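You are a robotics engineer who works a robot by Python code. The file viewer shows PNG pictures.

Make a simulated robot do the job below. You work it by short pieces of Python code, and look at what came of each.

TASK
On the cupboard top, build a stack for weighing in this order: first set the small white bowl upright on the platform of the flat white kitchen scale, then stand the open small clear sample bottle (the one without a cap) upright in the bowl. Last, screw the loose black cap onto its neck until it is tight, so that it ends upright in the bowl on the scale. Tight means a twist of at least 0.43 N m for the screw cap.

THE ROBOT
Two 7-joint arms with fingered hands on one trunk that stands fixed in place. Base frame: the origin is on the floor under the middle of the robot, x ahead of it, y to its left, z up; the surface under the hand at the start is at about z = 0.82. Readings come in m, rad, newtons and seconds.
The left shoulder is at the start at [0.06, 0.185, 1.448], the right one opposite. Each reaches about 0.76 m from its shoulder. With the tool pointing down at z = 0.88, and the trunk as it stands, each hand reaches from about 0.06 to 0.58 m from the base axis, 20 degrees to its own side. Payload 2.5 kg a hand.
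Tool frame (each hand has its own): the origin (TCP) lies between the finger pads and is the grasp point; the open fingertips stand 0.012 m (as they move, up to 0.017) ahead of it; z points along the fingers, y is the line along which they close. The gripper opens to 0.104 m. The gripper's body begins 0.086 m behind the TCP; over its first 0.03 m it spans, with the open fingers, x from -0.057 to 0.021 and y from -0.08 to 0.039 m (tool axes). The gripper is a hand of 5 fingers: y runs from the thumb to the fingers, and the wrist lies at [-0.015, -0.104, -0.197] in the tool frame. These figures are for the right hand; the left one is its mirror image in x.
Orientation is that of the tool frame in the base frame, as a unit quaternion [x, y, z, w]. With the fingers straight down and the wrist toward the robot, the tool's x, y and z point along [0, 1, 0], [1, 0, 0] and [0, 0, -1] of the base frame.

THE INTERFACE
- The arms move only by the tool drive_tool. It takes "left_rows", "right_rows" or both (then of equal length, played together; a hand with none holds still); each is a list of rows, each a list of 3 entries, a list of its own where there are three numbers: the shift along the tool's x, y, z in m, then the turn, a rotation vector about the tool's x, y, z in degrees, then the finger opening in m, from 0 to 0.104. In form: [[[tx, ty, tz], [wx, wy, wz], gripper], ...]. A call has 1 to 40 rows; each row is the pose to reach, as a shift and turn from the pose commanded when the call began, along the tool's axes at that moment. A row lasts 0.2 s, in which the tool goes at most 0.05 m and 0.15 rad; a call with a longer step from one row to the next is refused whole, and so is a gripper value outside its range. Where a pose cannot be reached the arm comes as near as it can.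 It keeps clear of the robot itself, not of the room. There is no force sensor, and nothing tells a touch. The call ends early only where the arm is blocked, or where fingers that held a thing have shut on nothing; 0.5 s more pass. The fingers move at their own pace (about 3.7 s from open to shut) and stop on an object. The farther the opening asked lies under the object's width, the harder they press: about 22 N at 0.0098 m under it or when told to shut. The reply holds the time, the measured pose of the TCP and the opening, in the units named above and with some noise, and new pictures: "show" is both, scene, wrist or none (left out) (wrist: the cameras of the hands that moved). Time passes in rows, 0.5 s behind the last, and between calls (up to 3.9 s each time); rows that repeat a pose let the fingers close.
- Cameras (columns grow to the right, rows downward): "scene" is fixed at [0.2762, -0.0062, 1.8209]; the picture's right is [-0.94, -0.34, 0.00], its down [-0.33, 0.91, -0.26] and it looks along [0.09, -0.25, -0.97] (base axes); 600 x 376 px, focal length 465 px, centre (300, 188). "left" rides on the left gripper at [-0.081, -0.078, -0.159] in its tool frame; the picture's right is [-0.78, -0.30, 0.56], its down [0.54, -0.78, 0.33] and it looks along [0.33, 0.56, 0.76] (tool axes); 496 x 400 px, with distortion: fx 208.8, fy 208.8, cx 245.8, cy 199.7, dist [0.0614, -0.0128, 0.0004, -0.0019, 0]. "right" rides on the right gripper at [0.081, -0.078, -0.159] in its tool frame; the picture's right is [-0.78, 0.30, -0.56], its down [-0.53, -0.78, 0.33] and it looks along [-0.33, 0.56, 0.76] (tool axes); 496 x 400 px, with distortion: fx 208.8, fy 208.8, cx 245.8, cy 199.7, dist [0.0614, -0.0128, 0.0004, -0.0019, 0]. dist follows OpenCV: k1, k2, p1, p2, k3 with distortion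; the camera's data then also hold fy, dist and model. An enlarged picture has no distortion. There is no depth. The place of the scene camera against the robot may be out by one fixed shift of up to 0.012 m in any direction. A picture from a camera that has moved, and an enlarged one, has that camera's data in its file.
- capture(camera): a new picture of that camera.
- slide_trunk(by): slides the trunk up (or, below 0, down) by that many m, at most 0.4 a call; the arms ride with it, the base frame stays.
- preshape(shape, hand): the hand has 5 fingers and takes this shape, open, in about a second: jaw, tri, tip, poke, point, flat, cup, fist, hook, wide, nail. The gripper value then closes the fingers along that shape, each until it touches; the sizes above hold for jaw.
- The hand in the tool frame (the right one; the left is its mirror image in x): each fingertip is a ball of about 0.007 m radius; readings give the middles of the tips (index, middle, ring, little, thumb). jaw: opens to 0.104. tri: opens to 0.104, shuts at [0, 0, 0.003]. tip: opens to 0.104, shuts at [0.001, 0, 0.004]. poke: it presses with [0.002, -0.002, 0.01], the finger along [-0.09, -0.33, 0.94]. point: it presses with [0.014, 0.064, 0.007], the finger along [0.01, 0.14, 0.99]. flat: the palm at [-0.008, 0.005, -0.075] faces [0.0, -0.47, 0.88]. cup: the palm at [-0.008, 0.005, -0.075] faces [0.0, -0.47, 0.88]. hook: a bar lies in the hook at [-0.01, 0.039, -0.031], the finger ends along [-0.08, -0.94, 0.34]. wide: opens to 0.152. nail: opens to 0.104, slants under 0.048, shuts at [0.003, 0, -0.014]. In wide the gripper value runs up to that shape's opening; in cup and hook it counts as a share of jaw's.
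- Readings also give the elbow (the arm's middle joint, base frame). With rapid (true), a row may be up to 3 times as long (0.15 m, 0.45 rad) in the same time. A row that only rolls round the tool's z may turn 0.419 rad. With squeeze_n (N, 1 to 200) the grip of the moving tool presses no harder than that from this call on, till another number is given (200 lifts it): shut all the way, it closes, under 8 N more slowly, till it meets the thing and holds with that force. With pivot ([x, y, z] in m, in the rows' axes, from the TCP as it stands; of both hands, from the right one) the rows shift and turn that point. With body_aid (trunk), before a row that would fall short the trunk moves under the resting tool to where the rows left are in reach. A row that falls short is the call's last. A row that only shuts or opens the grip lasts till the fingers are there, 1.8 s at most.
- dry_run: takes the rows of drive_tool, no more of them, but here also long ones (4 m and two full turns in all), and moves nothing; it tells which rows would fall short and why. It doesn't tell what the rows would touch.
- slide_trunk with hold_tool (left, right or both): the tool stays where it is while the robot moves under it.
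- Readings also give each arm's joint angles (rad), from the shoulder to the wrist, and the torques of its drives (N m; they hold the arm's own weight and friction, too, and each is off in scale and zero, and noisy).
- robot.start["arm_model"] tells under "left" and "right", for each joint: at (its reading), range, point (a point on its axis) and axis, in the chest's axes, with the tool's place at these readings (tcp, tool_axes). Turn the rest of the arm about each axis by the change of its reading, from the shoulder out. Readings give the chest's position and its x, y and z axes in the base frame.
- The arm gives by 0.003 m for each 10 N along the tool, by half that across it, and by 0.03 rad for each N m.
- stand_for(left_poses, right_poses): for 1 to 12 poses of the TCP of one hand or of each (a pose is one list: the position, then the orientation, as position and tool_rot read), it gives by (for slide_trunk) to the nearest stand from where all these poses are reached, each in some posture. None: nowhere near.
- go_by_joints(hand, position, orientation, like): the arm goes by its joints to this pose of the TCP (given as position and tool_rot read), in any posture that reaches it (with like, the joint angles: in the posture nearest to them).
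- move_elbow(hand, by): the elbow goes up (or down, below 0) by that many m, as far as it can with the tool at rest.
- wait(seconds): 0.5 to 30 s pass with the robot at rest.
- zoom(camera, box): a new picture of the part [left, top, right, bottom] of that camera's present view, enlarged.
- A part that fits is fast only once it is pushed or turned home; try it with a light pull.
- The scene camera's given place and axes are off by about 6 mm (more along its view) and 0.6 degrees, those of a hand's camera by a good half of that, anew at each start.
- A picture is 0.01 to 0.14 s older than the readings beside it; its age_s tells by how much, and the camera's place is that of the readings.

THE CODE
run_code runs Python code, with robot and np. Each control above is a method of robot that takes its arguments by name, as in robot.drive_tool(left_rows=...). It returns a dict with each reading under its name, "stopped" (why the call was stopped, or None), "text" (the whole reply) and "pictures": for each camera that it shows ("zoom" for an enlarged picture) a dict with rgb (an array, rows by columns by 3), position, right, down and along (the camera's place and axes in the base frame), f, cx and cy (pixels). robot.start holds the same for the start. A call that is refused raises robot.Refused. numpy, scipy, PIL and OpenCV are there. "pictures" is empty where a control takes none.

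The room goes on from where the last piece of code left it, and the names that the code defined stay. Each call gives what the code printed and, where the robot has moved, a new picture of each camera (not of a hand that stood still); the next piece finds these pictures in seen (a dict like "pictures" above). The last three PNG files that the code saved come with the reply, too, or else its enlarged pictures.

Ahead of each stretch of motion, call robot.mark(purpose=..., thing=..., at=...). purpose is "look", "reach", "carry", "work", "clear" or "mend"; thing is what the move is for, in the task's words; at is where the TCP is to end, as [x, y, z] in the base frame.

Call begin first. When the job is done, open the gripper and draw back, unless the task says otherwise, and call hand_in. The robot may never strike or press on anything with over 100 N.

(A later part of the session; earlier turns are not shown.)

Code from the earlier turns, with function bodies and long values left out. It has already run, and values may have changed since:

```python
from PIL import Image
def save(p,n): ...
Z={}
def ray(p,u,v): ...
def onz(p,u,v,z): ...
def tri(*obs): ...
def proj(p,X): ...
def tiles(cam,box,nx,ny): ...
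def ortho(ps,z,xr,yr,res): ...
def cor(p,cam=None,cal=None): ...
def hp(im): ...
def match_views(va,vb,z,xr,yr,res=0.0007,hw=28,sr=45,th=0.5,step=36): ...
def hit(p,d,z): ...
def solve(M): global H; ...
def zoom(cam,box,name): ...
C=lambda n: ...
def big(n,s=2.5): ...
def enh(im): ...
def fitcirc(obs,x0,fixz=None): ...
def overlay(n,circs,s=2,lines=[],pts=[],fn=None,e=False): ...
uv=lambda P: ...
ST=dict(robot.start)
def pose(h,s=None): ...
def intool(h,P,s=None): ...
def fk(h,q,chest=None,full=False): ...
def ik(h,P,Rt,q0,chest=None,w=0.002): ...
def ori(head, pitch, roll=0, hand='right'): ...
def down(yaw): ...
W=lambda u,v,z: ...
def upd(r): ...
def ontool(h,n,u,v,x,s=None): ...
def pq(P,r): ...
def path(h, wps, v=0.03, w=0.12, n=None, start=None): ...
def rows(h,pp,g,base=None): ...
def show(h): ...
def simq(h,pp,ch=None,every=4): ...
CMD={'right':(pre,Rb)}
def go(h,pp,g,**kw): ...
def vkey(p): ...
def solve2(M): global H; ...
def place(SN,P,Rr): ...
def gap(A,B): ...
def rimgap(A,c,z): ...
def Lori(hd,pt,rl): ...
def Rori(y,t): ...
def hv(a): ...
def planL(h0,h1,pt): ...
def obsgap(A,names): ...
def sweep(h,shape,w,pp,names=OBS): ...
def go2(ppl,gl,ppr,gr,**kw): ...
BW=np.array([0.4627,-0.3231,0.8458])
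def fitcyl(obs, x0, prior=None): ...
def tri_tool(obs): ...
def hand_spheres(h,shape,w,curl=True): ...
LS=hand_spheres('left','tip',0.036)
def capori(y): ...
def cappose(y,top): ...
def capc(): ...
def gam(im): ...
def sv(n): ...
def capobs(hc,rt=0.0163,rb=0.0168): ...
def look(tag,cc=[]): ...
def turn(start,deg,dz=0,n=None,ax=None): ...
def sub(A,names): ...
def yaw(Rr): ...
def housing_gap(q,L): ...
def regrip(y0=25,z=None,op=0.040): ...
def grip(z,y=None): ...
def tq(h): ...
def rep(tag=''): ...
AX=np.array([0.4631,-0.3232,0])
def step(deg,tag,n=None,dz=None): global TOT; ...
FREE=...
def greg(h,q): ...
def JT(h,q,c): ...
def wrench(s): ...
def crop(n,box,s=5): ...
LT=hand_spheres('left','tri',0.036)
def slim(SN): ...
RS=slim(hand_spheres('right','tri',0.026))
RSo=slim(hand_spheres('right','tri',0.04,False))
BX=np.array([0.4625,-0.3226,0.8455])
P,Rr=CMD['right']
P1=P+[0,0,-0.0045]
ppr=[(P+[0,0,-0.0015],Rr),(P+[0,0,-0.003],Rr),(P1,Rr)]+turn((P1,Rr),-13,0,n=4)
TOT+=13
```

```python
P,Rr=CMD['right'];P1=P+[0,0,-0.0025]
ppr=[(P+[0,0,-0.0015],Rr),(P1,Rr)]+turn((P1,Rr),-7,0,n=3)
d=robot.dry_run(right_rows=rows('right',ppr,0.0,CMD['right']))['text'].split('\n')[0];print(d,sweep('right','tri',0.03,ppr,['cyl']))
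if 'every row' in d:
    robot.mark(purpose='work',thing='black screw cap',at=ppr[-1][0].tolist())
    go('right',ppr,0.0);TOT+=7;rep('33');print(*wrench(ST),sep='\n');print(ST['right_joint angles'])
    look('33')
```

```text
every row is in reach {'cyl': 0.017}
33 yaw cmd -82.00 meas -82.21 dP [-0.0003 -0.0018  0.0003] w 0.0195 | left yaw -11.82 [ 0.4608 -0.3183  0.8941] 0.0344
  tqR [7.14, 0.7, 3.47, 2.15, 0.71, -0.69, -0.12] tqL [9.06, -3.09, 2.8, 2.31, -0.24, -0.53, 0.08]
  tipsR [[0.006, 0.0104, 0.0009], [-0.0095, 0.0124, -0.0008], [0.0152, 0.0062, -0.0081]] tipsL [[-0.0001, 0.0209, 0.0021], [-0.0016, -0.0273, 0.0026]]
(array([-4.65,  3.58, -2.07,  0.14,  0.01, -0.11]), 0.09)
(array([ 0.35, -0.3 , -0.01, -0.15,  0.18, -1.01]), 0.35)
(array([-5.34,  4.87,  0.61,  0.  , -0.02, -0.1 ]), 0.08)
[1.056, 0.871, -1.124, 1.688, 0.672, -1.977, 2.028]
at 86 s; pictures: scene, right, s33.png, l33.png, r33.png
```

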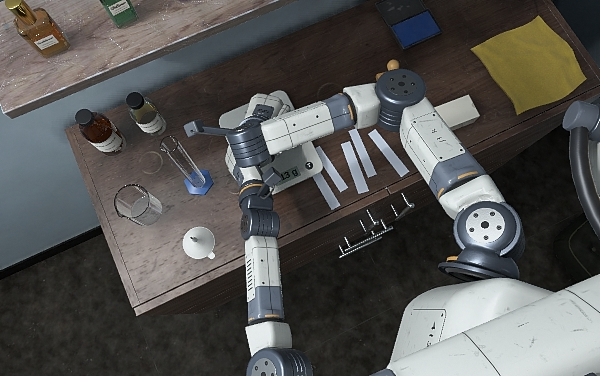

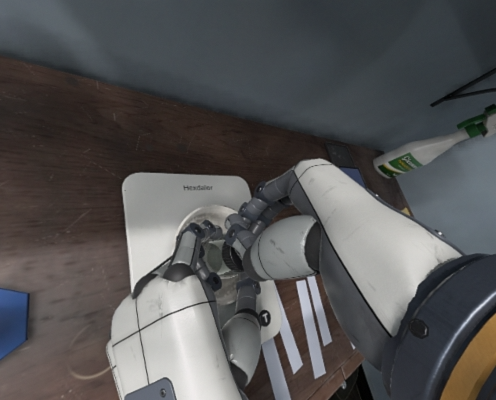

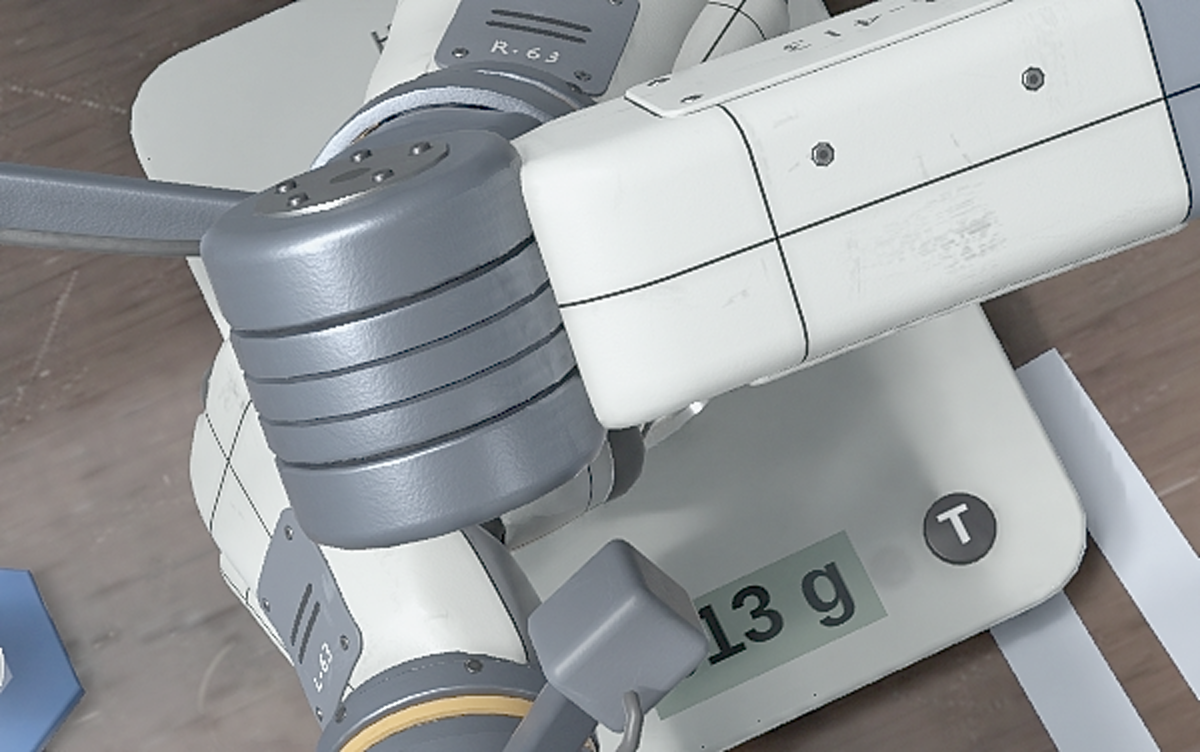

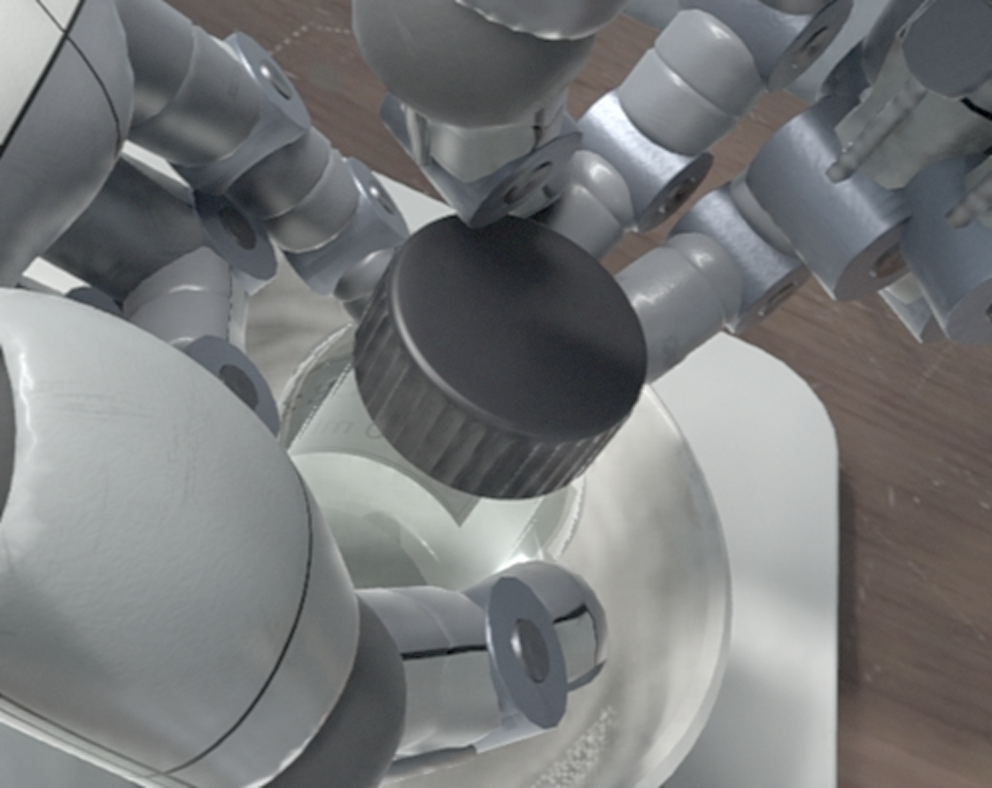

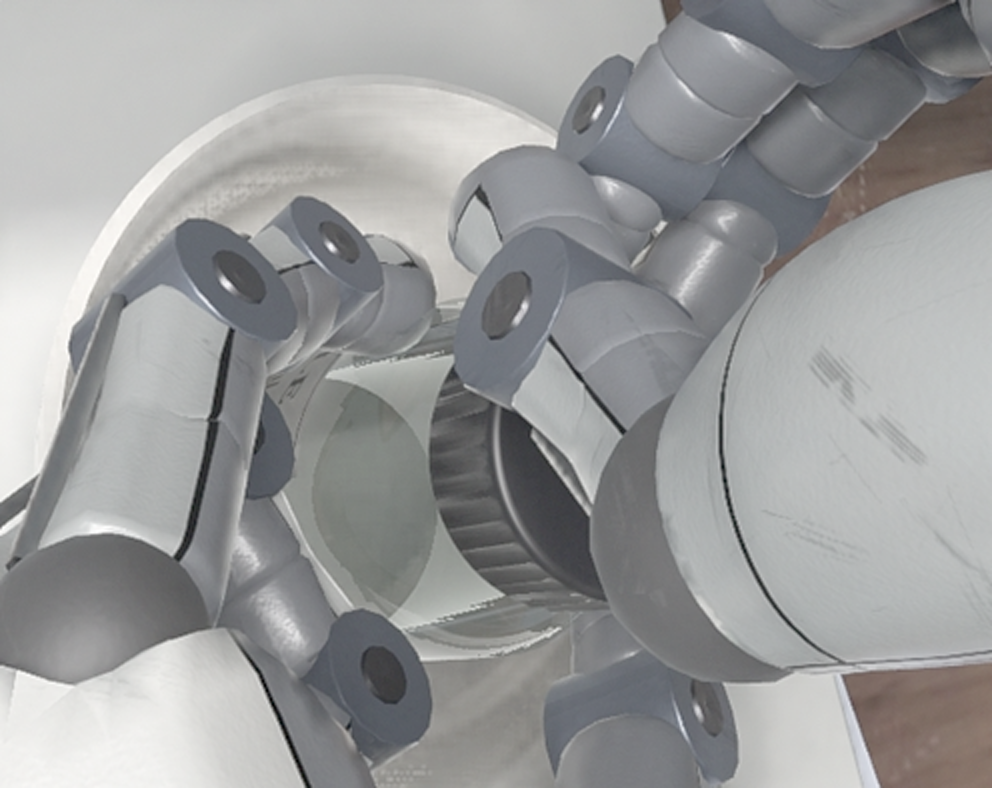

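```python
P,Rr=CMD['right'];yv=Rr.apply([0,1,0])
ppr=[(P+0.005*yv+[0,0,0.004],Rr),(P+0.009*yv+[0,0,0.013],Rr),(P+0.01*yv+[0,0,0.023],Rr),(P+0.01*yv+[0,0,0.03],down(-79))]
ppr+=path('right',[(AX+[0,0,0.951],down(10))],w=0.14,start=ppr[-1])
L=place(LS,*pose('left'));print(min(gap(place(RSo,*p),L)[0] for p in ppr[2:]),sweep('right','tri',0.04,ppr,['cyl']))
robot.mark(purpose='mend',thing='black screw cap',at=ppr[-1][0].tolist())
go('right',ppr,[0.019,0.019,0.019,0.03]+[0.041]*(len(ppr)-4));rep('34')
BX=np.array([0.4625,-0.3228,0.8455])
look('34',[[BX[0],BX[1],0.925,0.0163],[BX[0],BX[1],0.9135,0.0168],[BX[0],BX[1],0.8465,0.0205],[0.4627,-0.323,0.881,0.05]])
```

```text
0.015430566608552332 {'cyl': 0.022}
34 yaw cmd 10.00 meas 9.98 dP [0.0007 0.0011 0.0004] w 0.0417 | left yaw -11.26 [ 0.4629 -0.3197  0.8948] 0.0341
  tqR [7.59, 3.15, 5.39, 0.82, -0.18, 0.6, 0.04] tqL [9.4, -3.97, 1.96, 2.76, -0.2, -0.91, -0.14]
  tipsR [[0.0085, 0.0268, 0.0043], [-0.0093, 0.028, 0.0044], [-0.0007, -0.0293, 0.0034]] tipsL [[-0.0011, 0.023, 0.0042], [-0.0011, -0.025, 0.0032]]
at 90 s; pictures: scene, right, s34.png, l34.png, r34.png
```

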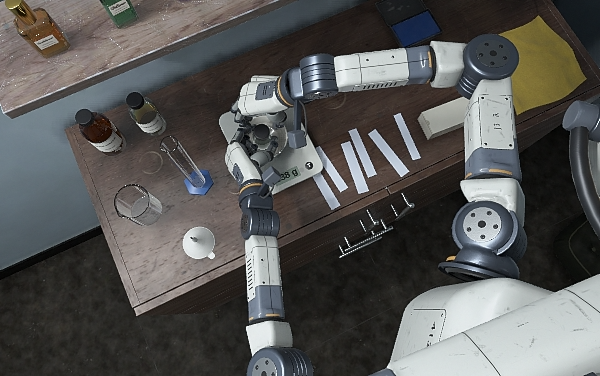

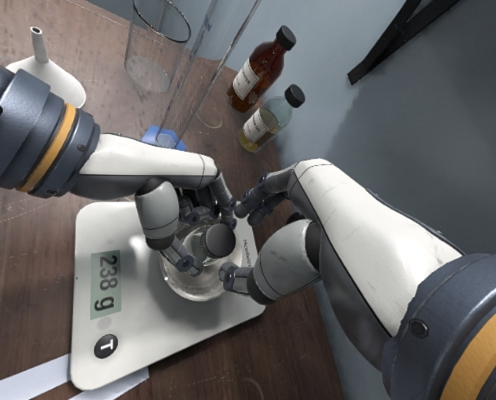

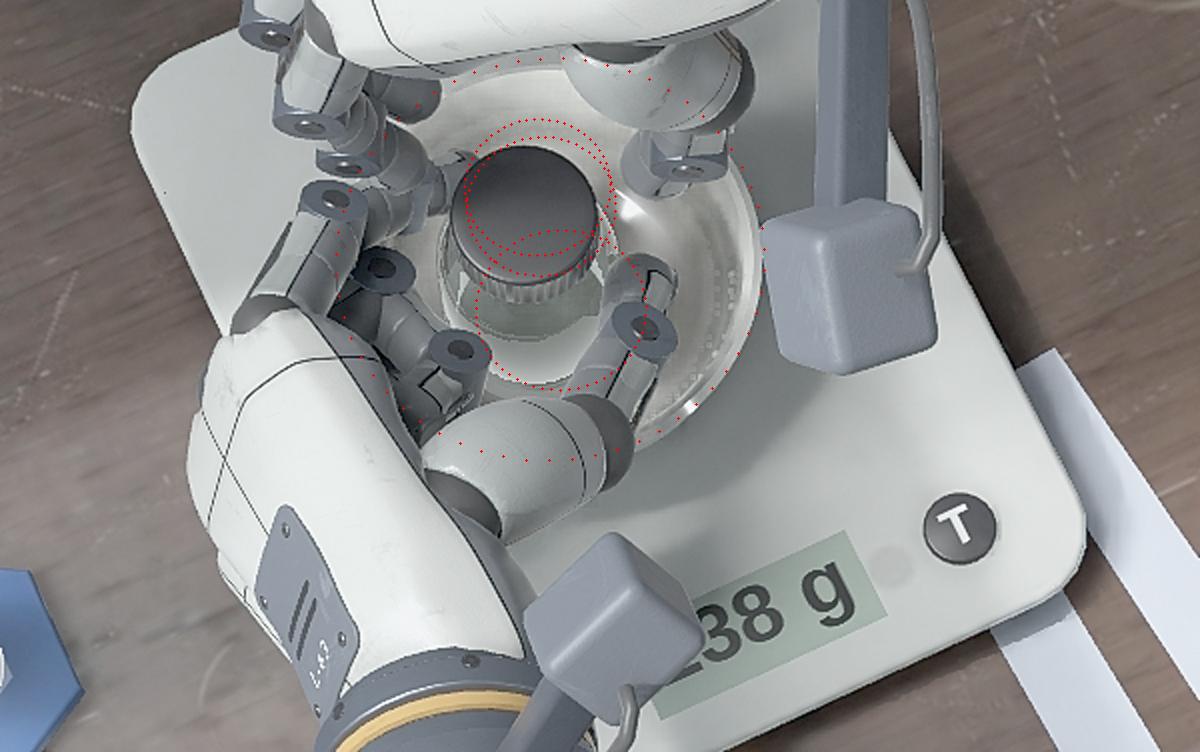

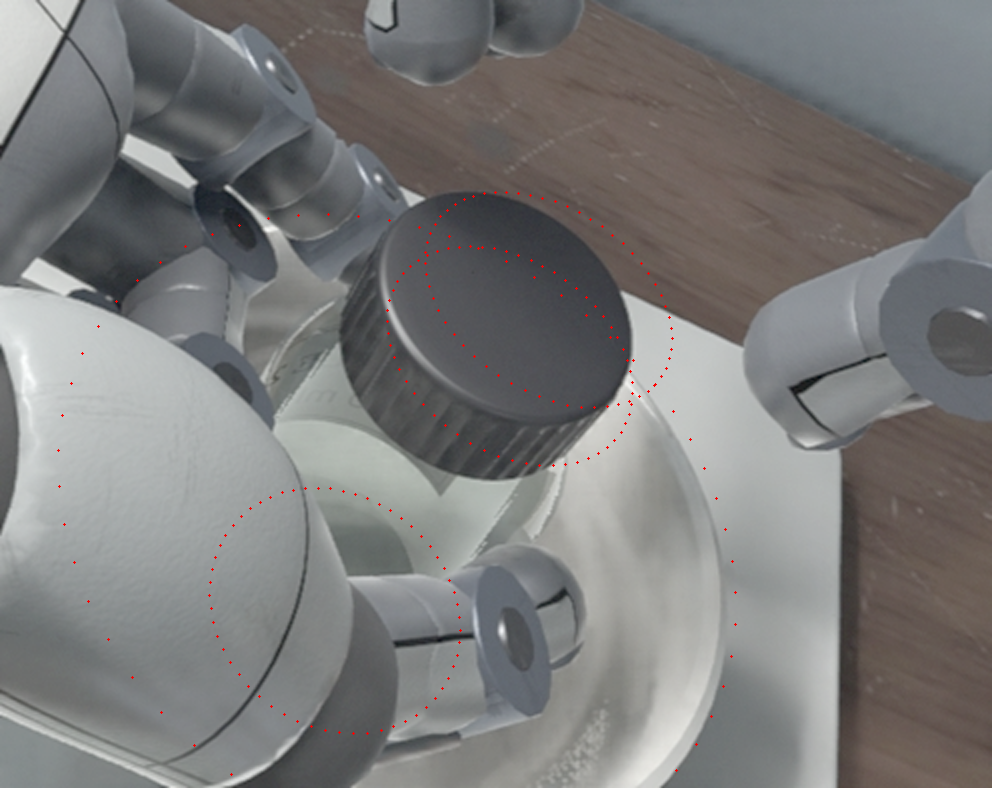

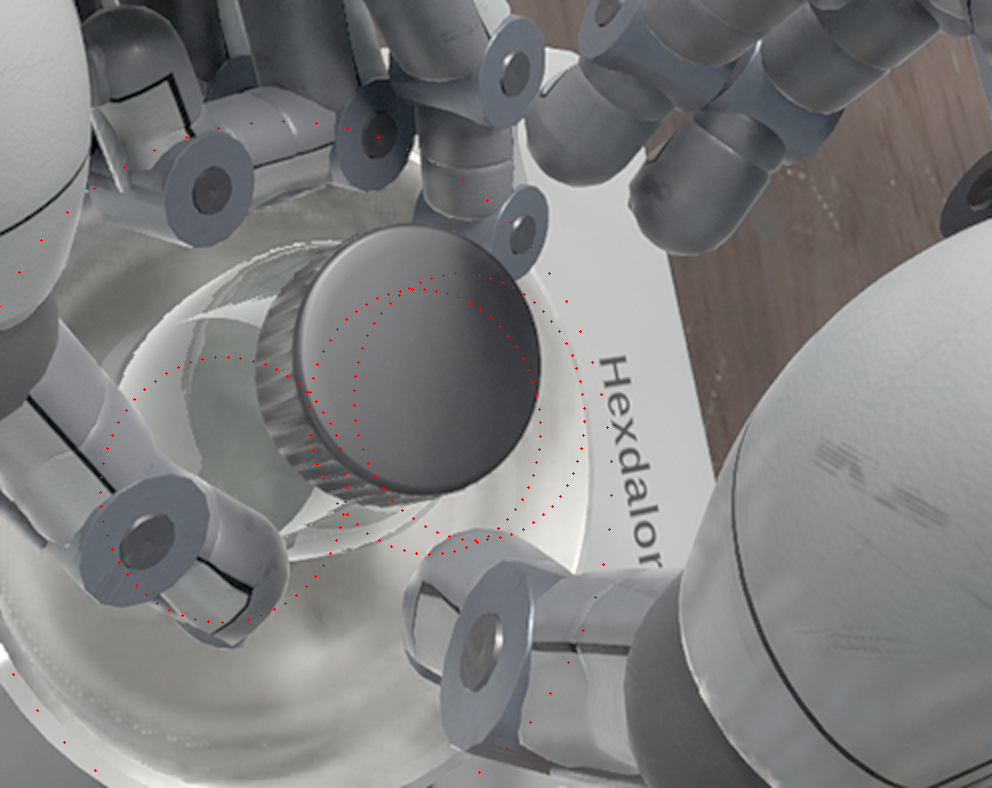

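```python
rim3=fitcirc([('s34',2,[(480,78),(540,68),(745,178),(763,260),(740,360),(690,420),(640,452)]),('l34',2,[(660,410),(710,510),(725,610),(705,715),(668,778)]),('r34',2,[(565,345),(591,460),(585,550),(30,705),(110,775)])],[.46,-.32,.881,.05],0.881);print(rim3)
cf=fitcyl([('s34',2,[(525,146),(475,163),(452,205),(575,165),(597,205)],0.0005,0.0163),('s34',2,[(490,292),(530,304),(575,289)],0.012,0.0168),
('l34',2,[(400,215),(470,191),(550,212),(610,270),(632,340)],0.0005,0.0163),('l34',2,[(340,335),(365,405),(425,460),(500,480),(555,460)],0.012,0.0168),
('r34',2,[(410,224),(485,250),(530,310),(540,370),(520,440),(470,484)],0.0005,0.0163),('r34',2,[(272,310),(256,375),(272,440),(320,490),(375,506)],0.012,0.0168)],[.464,-.316,.925,0,0]);print(cf)
zoom('scene',[243,114,289,160],'s35');sv('s35');zoom('right',[155,205,260,305],'r35');sv('r35')
```

```text
(array([ 0.4615, -0.3209,  0.881 ,  0.0494]), np.float64(0.001200589205954207))
(array([ 0.4621, -0.3138,  0.9277, -0.0163,  0.0738]), np.float64(0.0008852063883858647))
at 90 s; pictures: s35.png, r35.png
```

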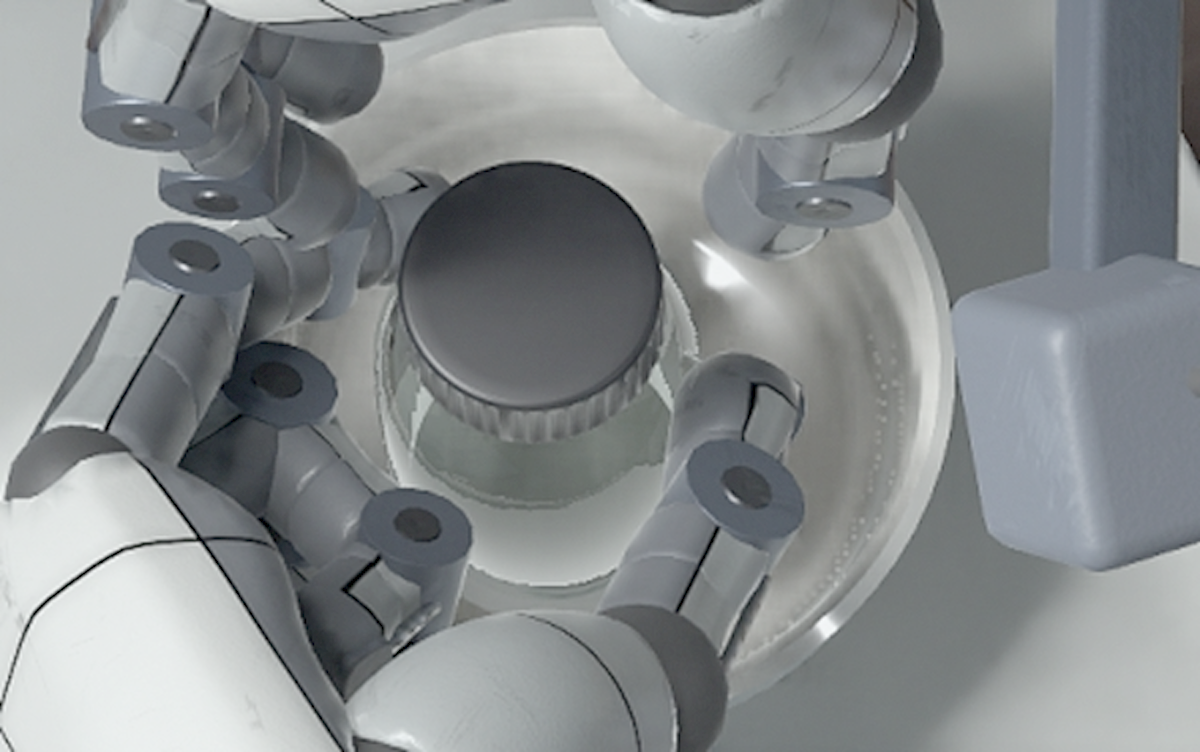

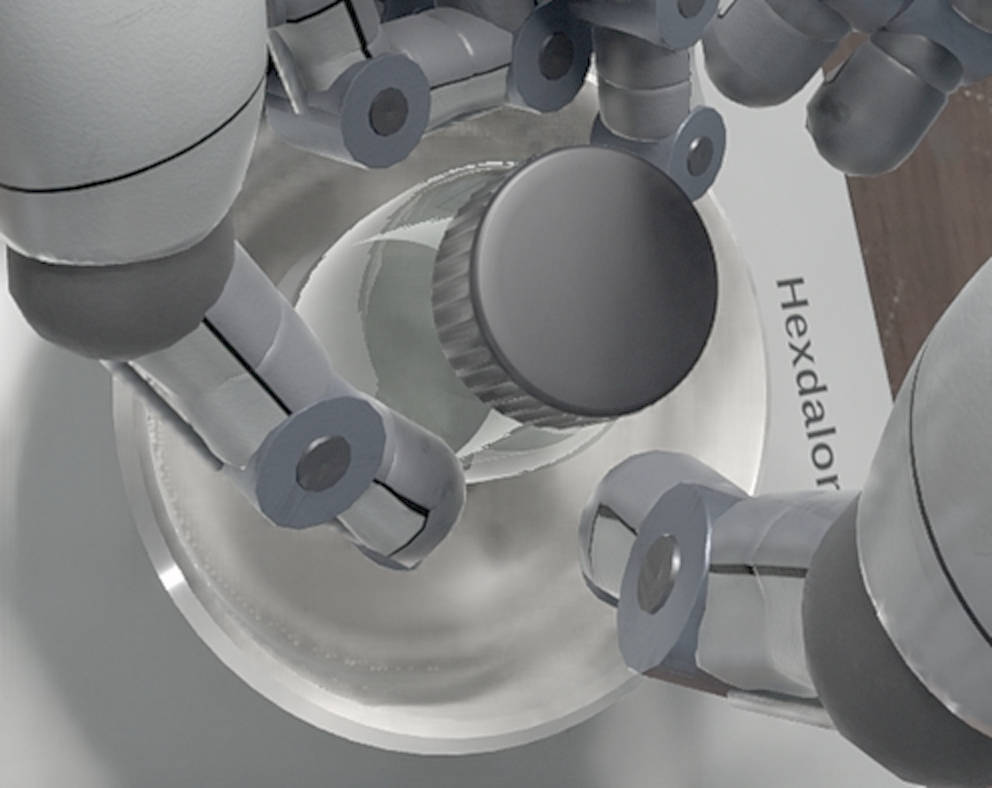

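```python
BX=np.array([0.4618,-0.3205,0.8455])
Rh=Lori(-101,32,1.5);PH=BX+[0,0,0.0485]-Rh.apply([0,0,.003]);print(PH,CMD['left'][0],rimgap(place(hand_spheres('left','tip',0.05,False),PH,Rh),BX[:2],0.881),rimgap(place(LS,PH,Rh),BX[:2],0.881))
L=place(LS,PH,Rh)
for y in [20,10,0,-10,-20,-30]: print(y,gap(place(RS,np.array([BX[0],BX[1],0.922]),down(y)),L),gap(place(RSo,np.array([BX[0],BX[1],0.924]),down(y)),L))
robot.mark(purpose='mend',thing='small clear sample bottle',at=PH.tolist())
go('left',path('left',[(PH,Rh)],n=5,start=CMD['left']),[0.034,0.039,0.044,0.048,0.05]);show('left')
look('36',[[BX[0],BX[1],0.925,0.0163],[BX[0],BX[1],0.9135,0.0168],[BX[0],BX[1],0.8465,0.0205],[0.4615,-0.3209,0.881,0.05]])
```

```text
[ 0.4622 -0.318   0.8956] [ 0.4628 -0.32    0.8951] (np.float64(0.005253547961426417), 'ring') (np.float64(0.0024807208016126513), 'ring')
20 (np.float64(0.004037462790674953), 'index', 'index') (np.float64(-0.0015439294522944114), 'index', 'index')
10 (np.float64(0.004800589410312911), 'index', 'index') (np.float64(0.0006490807492681872), 'index', 'index')
0 (np.float64(0.005077591473491436), 'index', 'index') (np.float64(0.0007229912793073091), 'index', 'index')
-10 (np.float64(-0.0003820399491984358), 'cam', 'cam') (np.float64(0.0007987827842741262), 'index', 'index')
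-20 (np.float64(0.0005602509223196286), 'cam', 'cam') (np.float64(0.002080595006564011), 'index', 'index')
-30 (np.float64(0.004901805996482846), 'index', 'index') (np.float64(0.0035289446740833282), 'thumb', 'thumb')
left [ 0.4619 -0.3188  0.8945] z [-0.1513 -0.8363 -0.5271] w 0.05 
 q [0.974, -0.251, -1.487, 0.862, -2.623, 0.244, -1.457] 
 tq [9.26, -4.37, 2.38, 2.94, -0.14, -1.06, -0.06] elbow [0.2742, 0.0991, 1.0469] chest [-0.0009, -0.0011, 1.1884] 
 tips [[-0.0003, 0.0318, 0.0041], [0.009, -0.0033, -0.0478], [0.0251, -0.0067, -0.0561], [0.0366, -0.0091, -0.0641], [-0.0008, -0.0327, 0.0032]]
at 91 s; pictures: scene, left, s36.png, l36.png, r36.png
```

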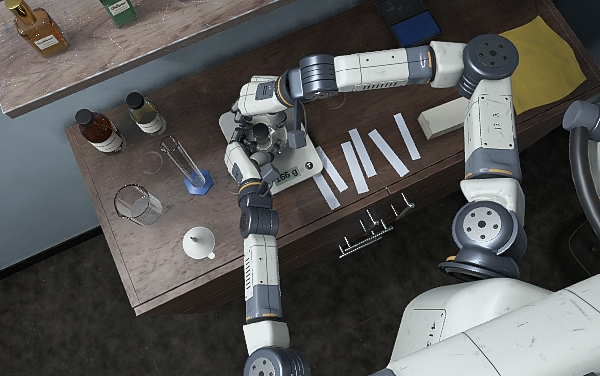

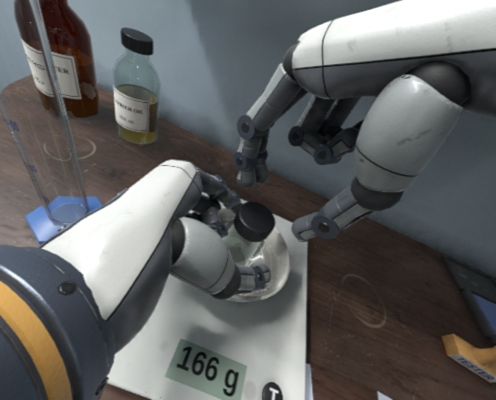

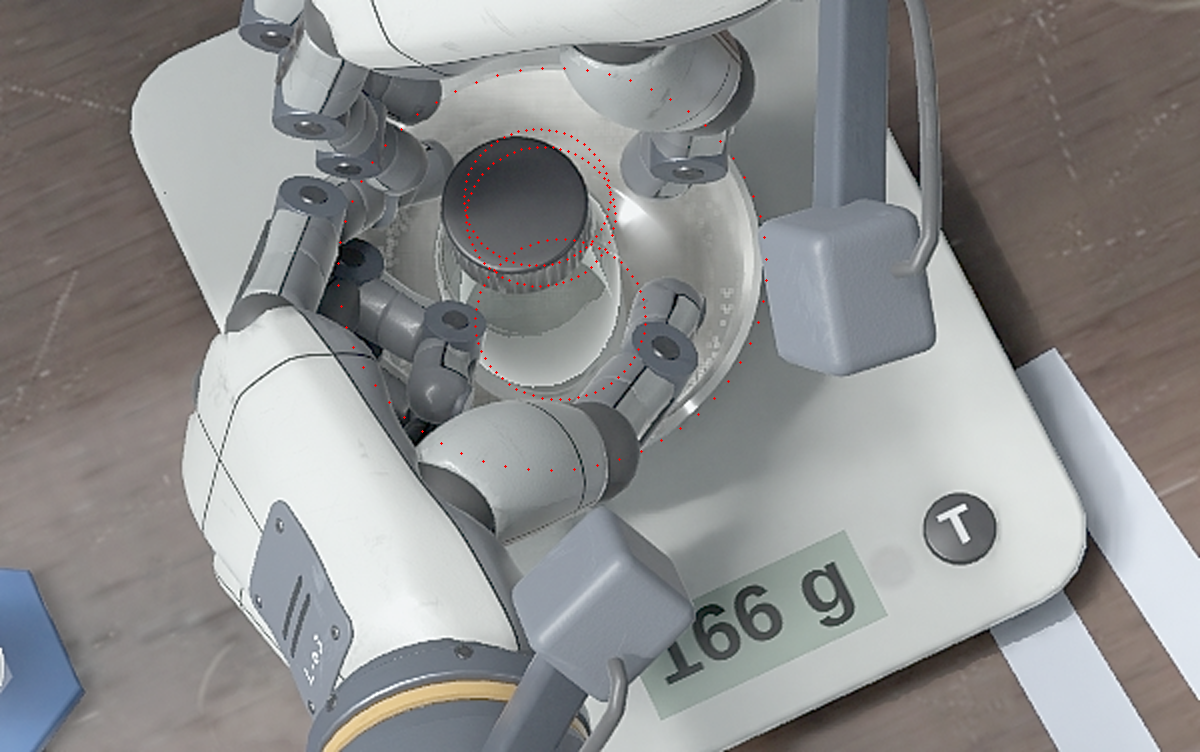

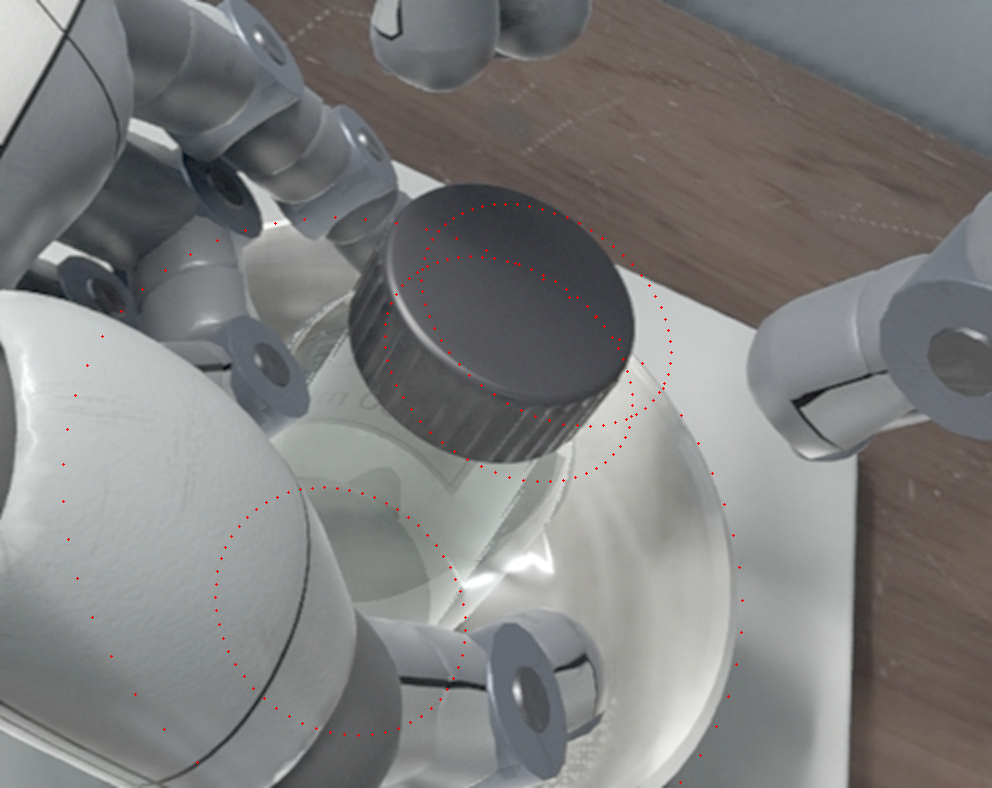

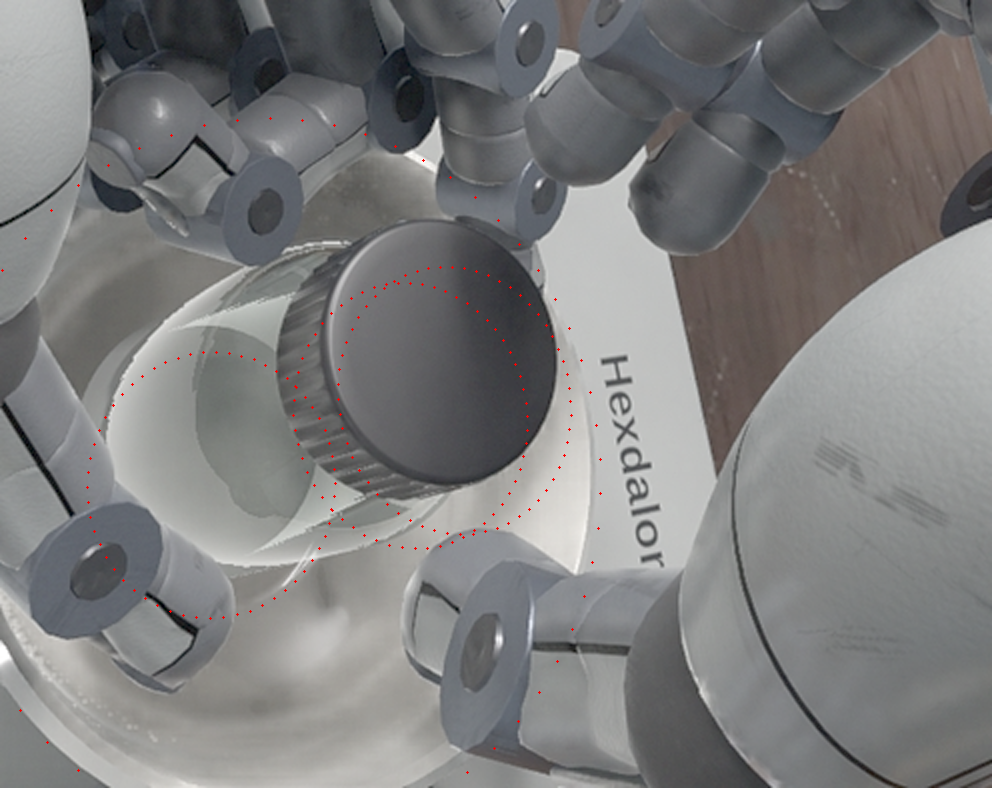

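```python
cf=fitcyl([('s36',2,[(515,137),(466,154),(442,198),(565,156),(587,197)],0.0005,0.0163),('s36',2,[(490,285),(530,293),(572,278)],0.012,0.0168),
('l36',2,[(408,205),(475,183),(555,205),(612,260),(635,328)],0.0005,0.0163),('l36',2,[(349,322),(372,390),(430,443),(505,463),(560,445)],0.012,0.0168),
('r36',2,[(435,219),(505,245),(548,305),(557,360),(538,430),(490,475)],0.0005,0.0163),('r36',2,[(293,305),(276,370),(292,435),(338,483),(392,499)],0.012,0.0168)],[.464,-.316,.925,0,0]);print(cf)
print('top s',onz(C('s36'),514.5/2,206/2,0.925),'l',onz(C('l36'),509/2,294/2,0.925),'r',onz(C('r36'),439/2,352/2,0.925))
print('base s',onz(C('s36'),542/2,318/2,0.8475),'r',onz(C('r36'),207/2,452/2,0.8475),'shoulder',onz(C('s36'),526/2,255/2,0.899))
zoom('scene',[243,114,289,160],'s37');Z['s37']['rgb']=enh(Z['s37']['rgb']);overlay('s37',[[0.4655,-0.3185,z,r] for z,r in [(0.925,0.0163),(0.899,0.0206),(0.8475,0.0205)]])
```

```text
(array([ 0.4651, -0.3155,  0.9269,  0.0172,  0.0655]), np.float64(0.0013702429911635252))
top s [ 0.4657 -0.3168  0.925 ] l [ 0.465  -0.3165  0.925 ] r [ 0.4647 -0.3152  0.925 ]
base s [ 0.4658 -0.3189  0.8475] r [ 0.4642 -0.3163  0.8475] shoulder [ 0.4646 -0.3155  0.899 ]
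at 91 s; pictures: s37.png
```

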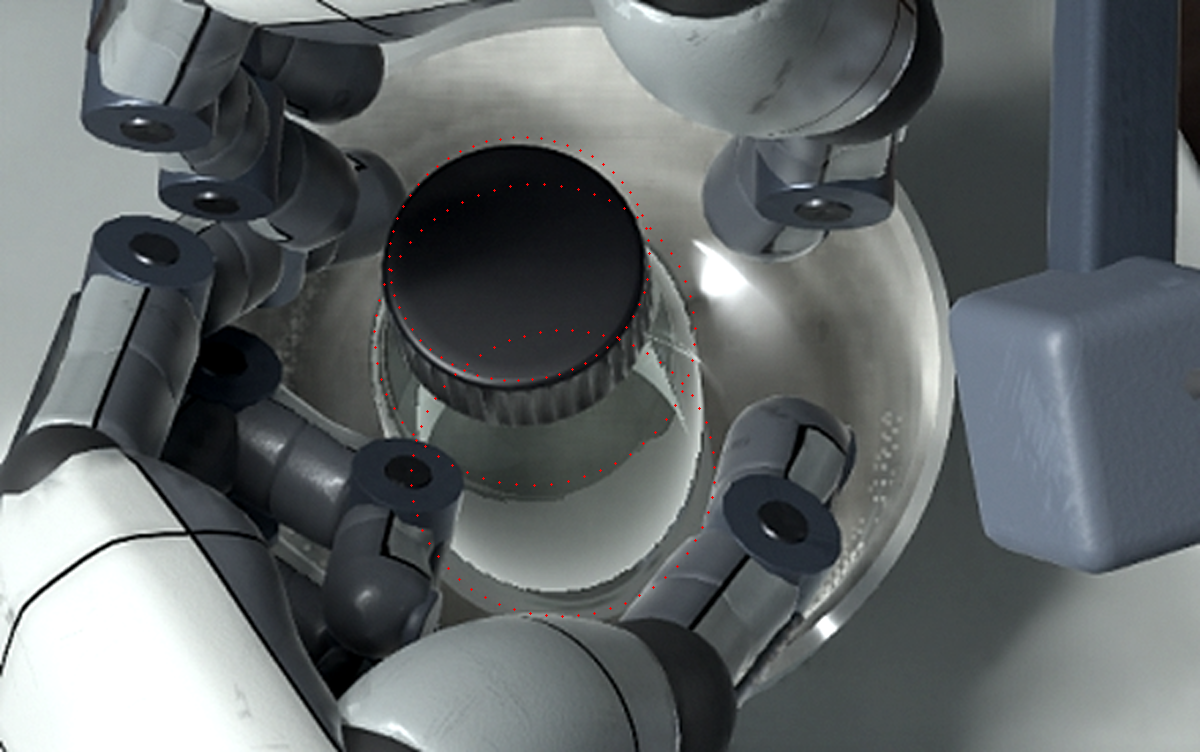

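```python
BX=np.array([0.4651,-0.3168,0.8455])
Rh=Lori(-101,31.5,1.5);PH=BX+[-0.0008,0.0005,0.0485]-Rh.apply([0,0,.003]);print(PH,rimgap(place(LS,PH-[0,0,.001],Rh),np.array([0.4615,-0.3209]),0.881))
L=place(LS,PH-[0,0,.001],Rh)
AX=np.array([0.4652,-0.3172,0])
def rgrip(y,z=0.9245,t=6): Rr=Rori(y,t);return (AX+[0,0,z-0.0035]-Rr.apply([0,0.0015,0.0035]),Rr)
for y in [10,5,0,-10,-20,-30,-40]: print(y,gap(place(RS,*rgrip(y,0.9215)),L),gap(place(RSo,*rgrip(y)),L))
robot.mark(purpose='work',thing='black screw cap',at=rgrip(5)[0].tolist())
ppl=path('left',[(PH,Rh)],n=3,start=CMD['left'])+[(PH,Rh)]*7
hv_=rgrip(5,0.945)
ppr=path('right',[hv_],n=6,start=CMD['right'])+path('right',[rgrip(5)],n=4,start=hv_)
go2(ppl,[0.05,0.05,0.046,0.041,0.036,0.03,0,0,0,0],ppr,0.041);rep('38');print(wrench(ST)[0])
FREE['right'].append((ST['right_joint angles'],ST['right_joint torques']))
look('38',[[AX[0],AX[1],0.925,0.0163],[AX[0],AX[1],0.9135,0.0168]])
```

```text
[ 0.4647 -0.3138  0.8956] (np.float64(0.0029163000322025632), 'ring')
10 (np.float64(0.006463129357039096), 'mid', 'index') (np.float64(0.004065396463343859), 'index', 'index')
5 (np.float64(0.007163958620495597), 'index', 'index') (np.float64(0.0035562691896924292), 'index', 'index')
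0 (np.float64(0.0066433697552083955), 'index', 'index') (np.float64(0.002987379032004054), 'index', 'index')
-10 (np.float64(0.005732065853029555), 'index', 'index') (np.float64(0.0031771580265111087), 'index', 'index')
-20 (np.float64(0.005749783446242281), 'index', 'index') (np.float64(0.00453084243248153), 'index', 'index')
-30 (np.float64(0.006221257606747936), 'thumb', 'thumb') (np.float64(0.004891451739761897), 'thumb', 'thumb')
-40 (np.float64(0.006381455571266089), 'thumb', 'thumb') (np.float64(0.0036423486579045088), 'thumb', 'thumb')
38 yaw cmd 5.00 meas 5.12 dP [0.0006 0.0004 0.0003] w 0.0417 | left yaw -11.26 [ 0.4645 -0.3133  0.8957] 0.0364
  tqR [6.87, 3.91, 5.22, 0.81, -0.22, 0.74, 0.05] tqL [9.23, -3.46, 2.44, 2.82, -0.16, -0.94, -0.11]
  tipsR [[0.0085, 0.0268, 0.0043], [-0.0093, 0.028, 0.0044], [-0.0007, -0.0293, 0.0034]] tipsL [[-0.0001, 0.0255, 0.0036], [-0.0002, -0.0256, 0.0026]]
(array([ 0.58, -0.09, -0.78, -0.  , -0.03, -0.08]), 0.1)
at 94 s; pictures: scene, right, left, s38.png, l38.png, r38.png
```

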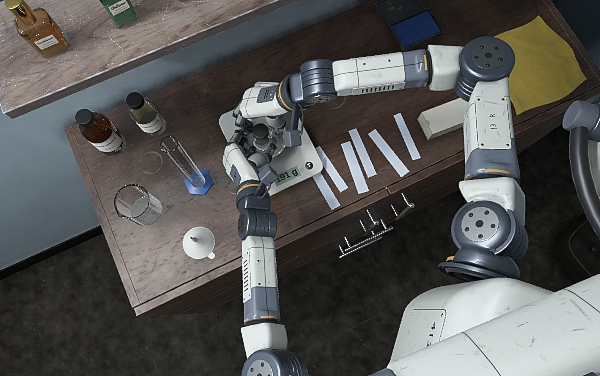

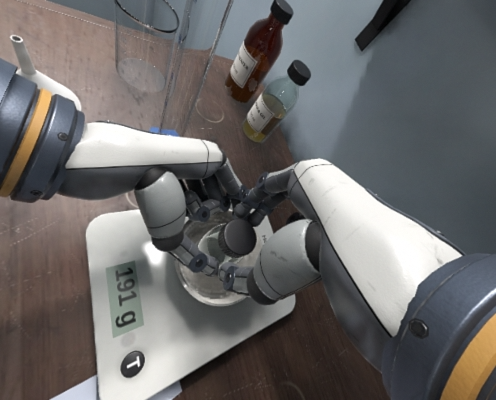

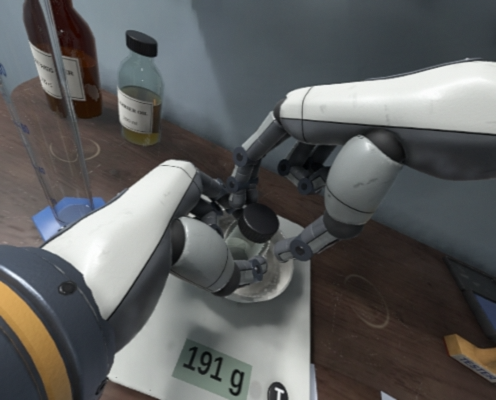

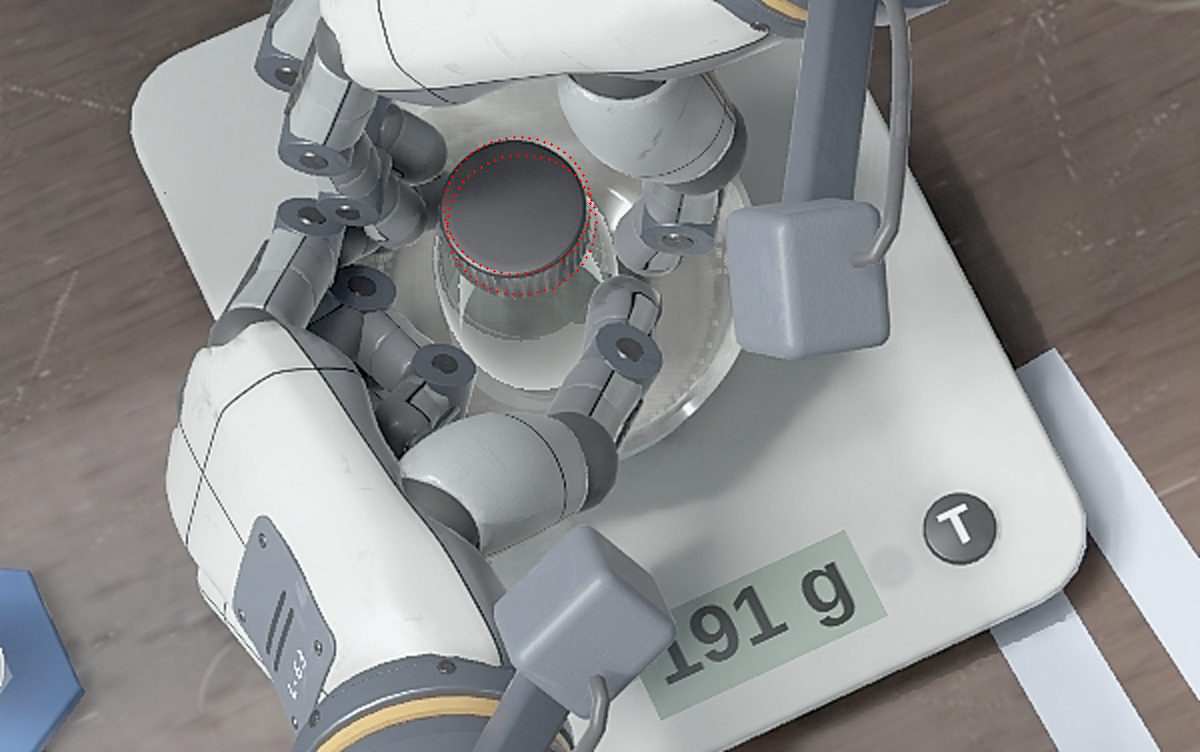

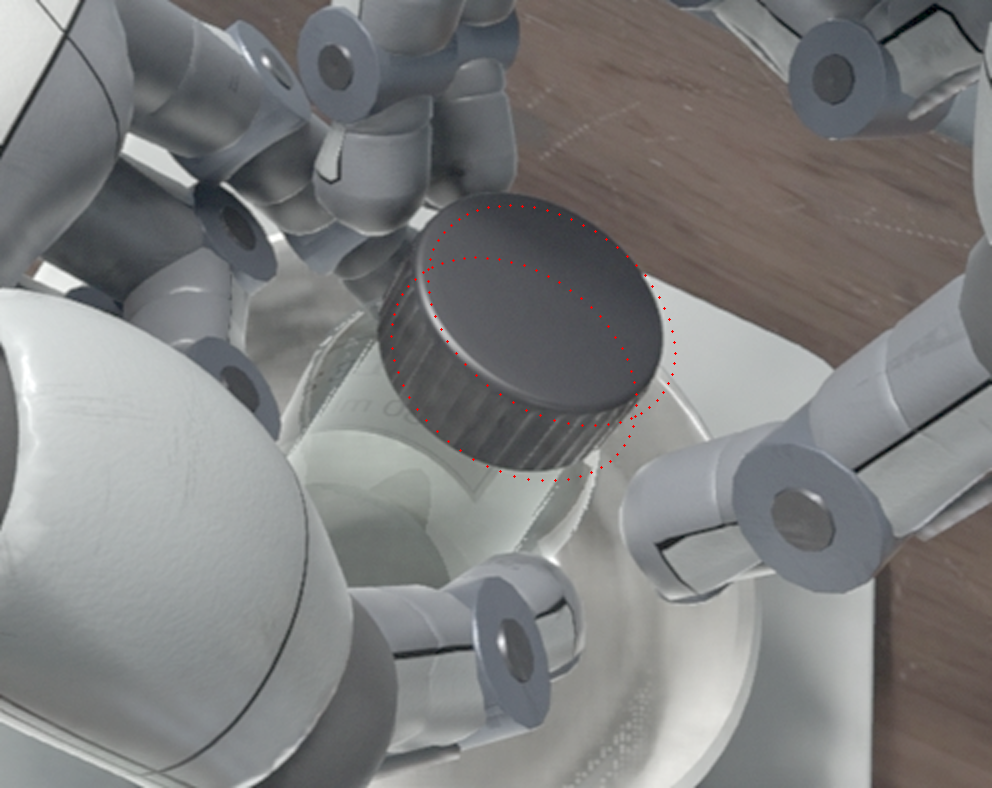

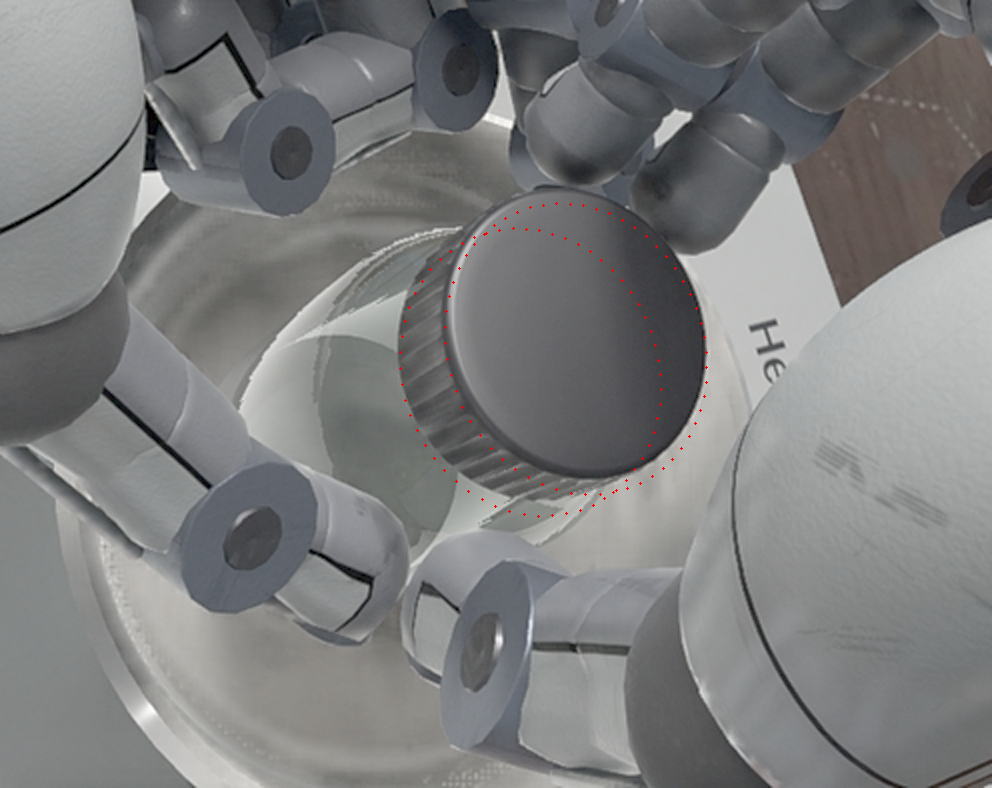

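```python
AX=np.array([0.4652,-0.3168,0]);g0=rgrip(5,0.9238)
go('right',[g0]*6,[0.035,0.03,0.024,0,0,0]);rep('39a');print(wrench(ST)[0])
zoom('left',[215,200,300,275],'l39a');sv('l39a');zoom('right',[205,205,275,272],'r39a')
P,Rr=g0;P1=P+[0,0,-0.0035]
go('right',[(P+[0,0,-0.002],Rr),(P1,Rr)]+turn((P1,Rr),-18,0,n=5),0.0);rep('39');print(*wrench(ST),sep='\n')
zoom('left',[215,200,300,275],'l39');sv('l39');zoom('right',[205,205,275,272],'r39')
Image.fromarray(np.concatenate([gam(big(n,1.6)) for n in ['r39a','r39']],1)).save('cmp.png')
```

```text
39a yaw cmd 5.00 meas 5.11 dP [ 0.0001  0.0026 -0.0007] w 0.0249 | left yaw -11.15 [ 0.4647 -0.3132  0.8957] 0.0369
  tqR [7.18, 3.76, 5.46, 1.09, -0.12, 0.73, -0.01] tqL [8.95, -3.74, 2.6, 2.65, -0.2, -0.99, -0.1]
  tipsR [[0.0089, 0.021, 0.0041], [-0.0077, 0.0206, 0.0024], [0.0002, -0.0188, 0.003]] tipsL [[-0.0001, 0.0255, 0.0036], [-0.0002, -0.0256, 0.0026]]
(array([-0.21,  0.19,  0.39, -0.  ,  0.  ,  0.02]), 0.1)
39 yaw cmd -13.00 meas -12.53 dP [-0.0013  0.0019  0.0015] w 0.0244 | left yaw -11.34 [ 0.464  -0.3132  0.8958] 0.0368
  tqR [5.91, 3.01, 4.16, 0.13, -0.33, 0.21, 0.03] tqL [9.63, -3.53, 2.1, 2.77, -0.1, -1.01, -0.13]
  tipsR [[0.0097, 0.0204, 0.0045], [-0.0076, 0.0209, 0.0031], [-0.0032, -0.0189, 0.0024]] tipsL [[-0.0016, 0.0259, 0.0036], [0.0013, -0.0247, 0.003]]
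(array([ 0.95, -0.75, -3.59,  0.09,  0.06, -0.04]), 0.1)
(array([ 0.18, -1.51, -0.25, -0.04, -0.03,  0.13]), 0.33)
(array([-0.54, -0.27, -1.11, -0.04,  0.08, -0.11]), 0.09)
at 98 s; pictures: scene, right, l39a.png, l39.png, cmp.png
```

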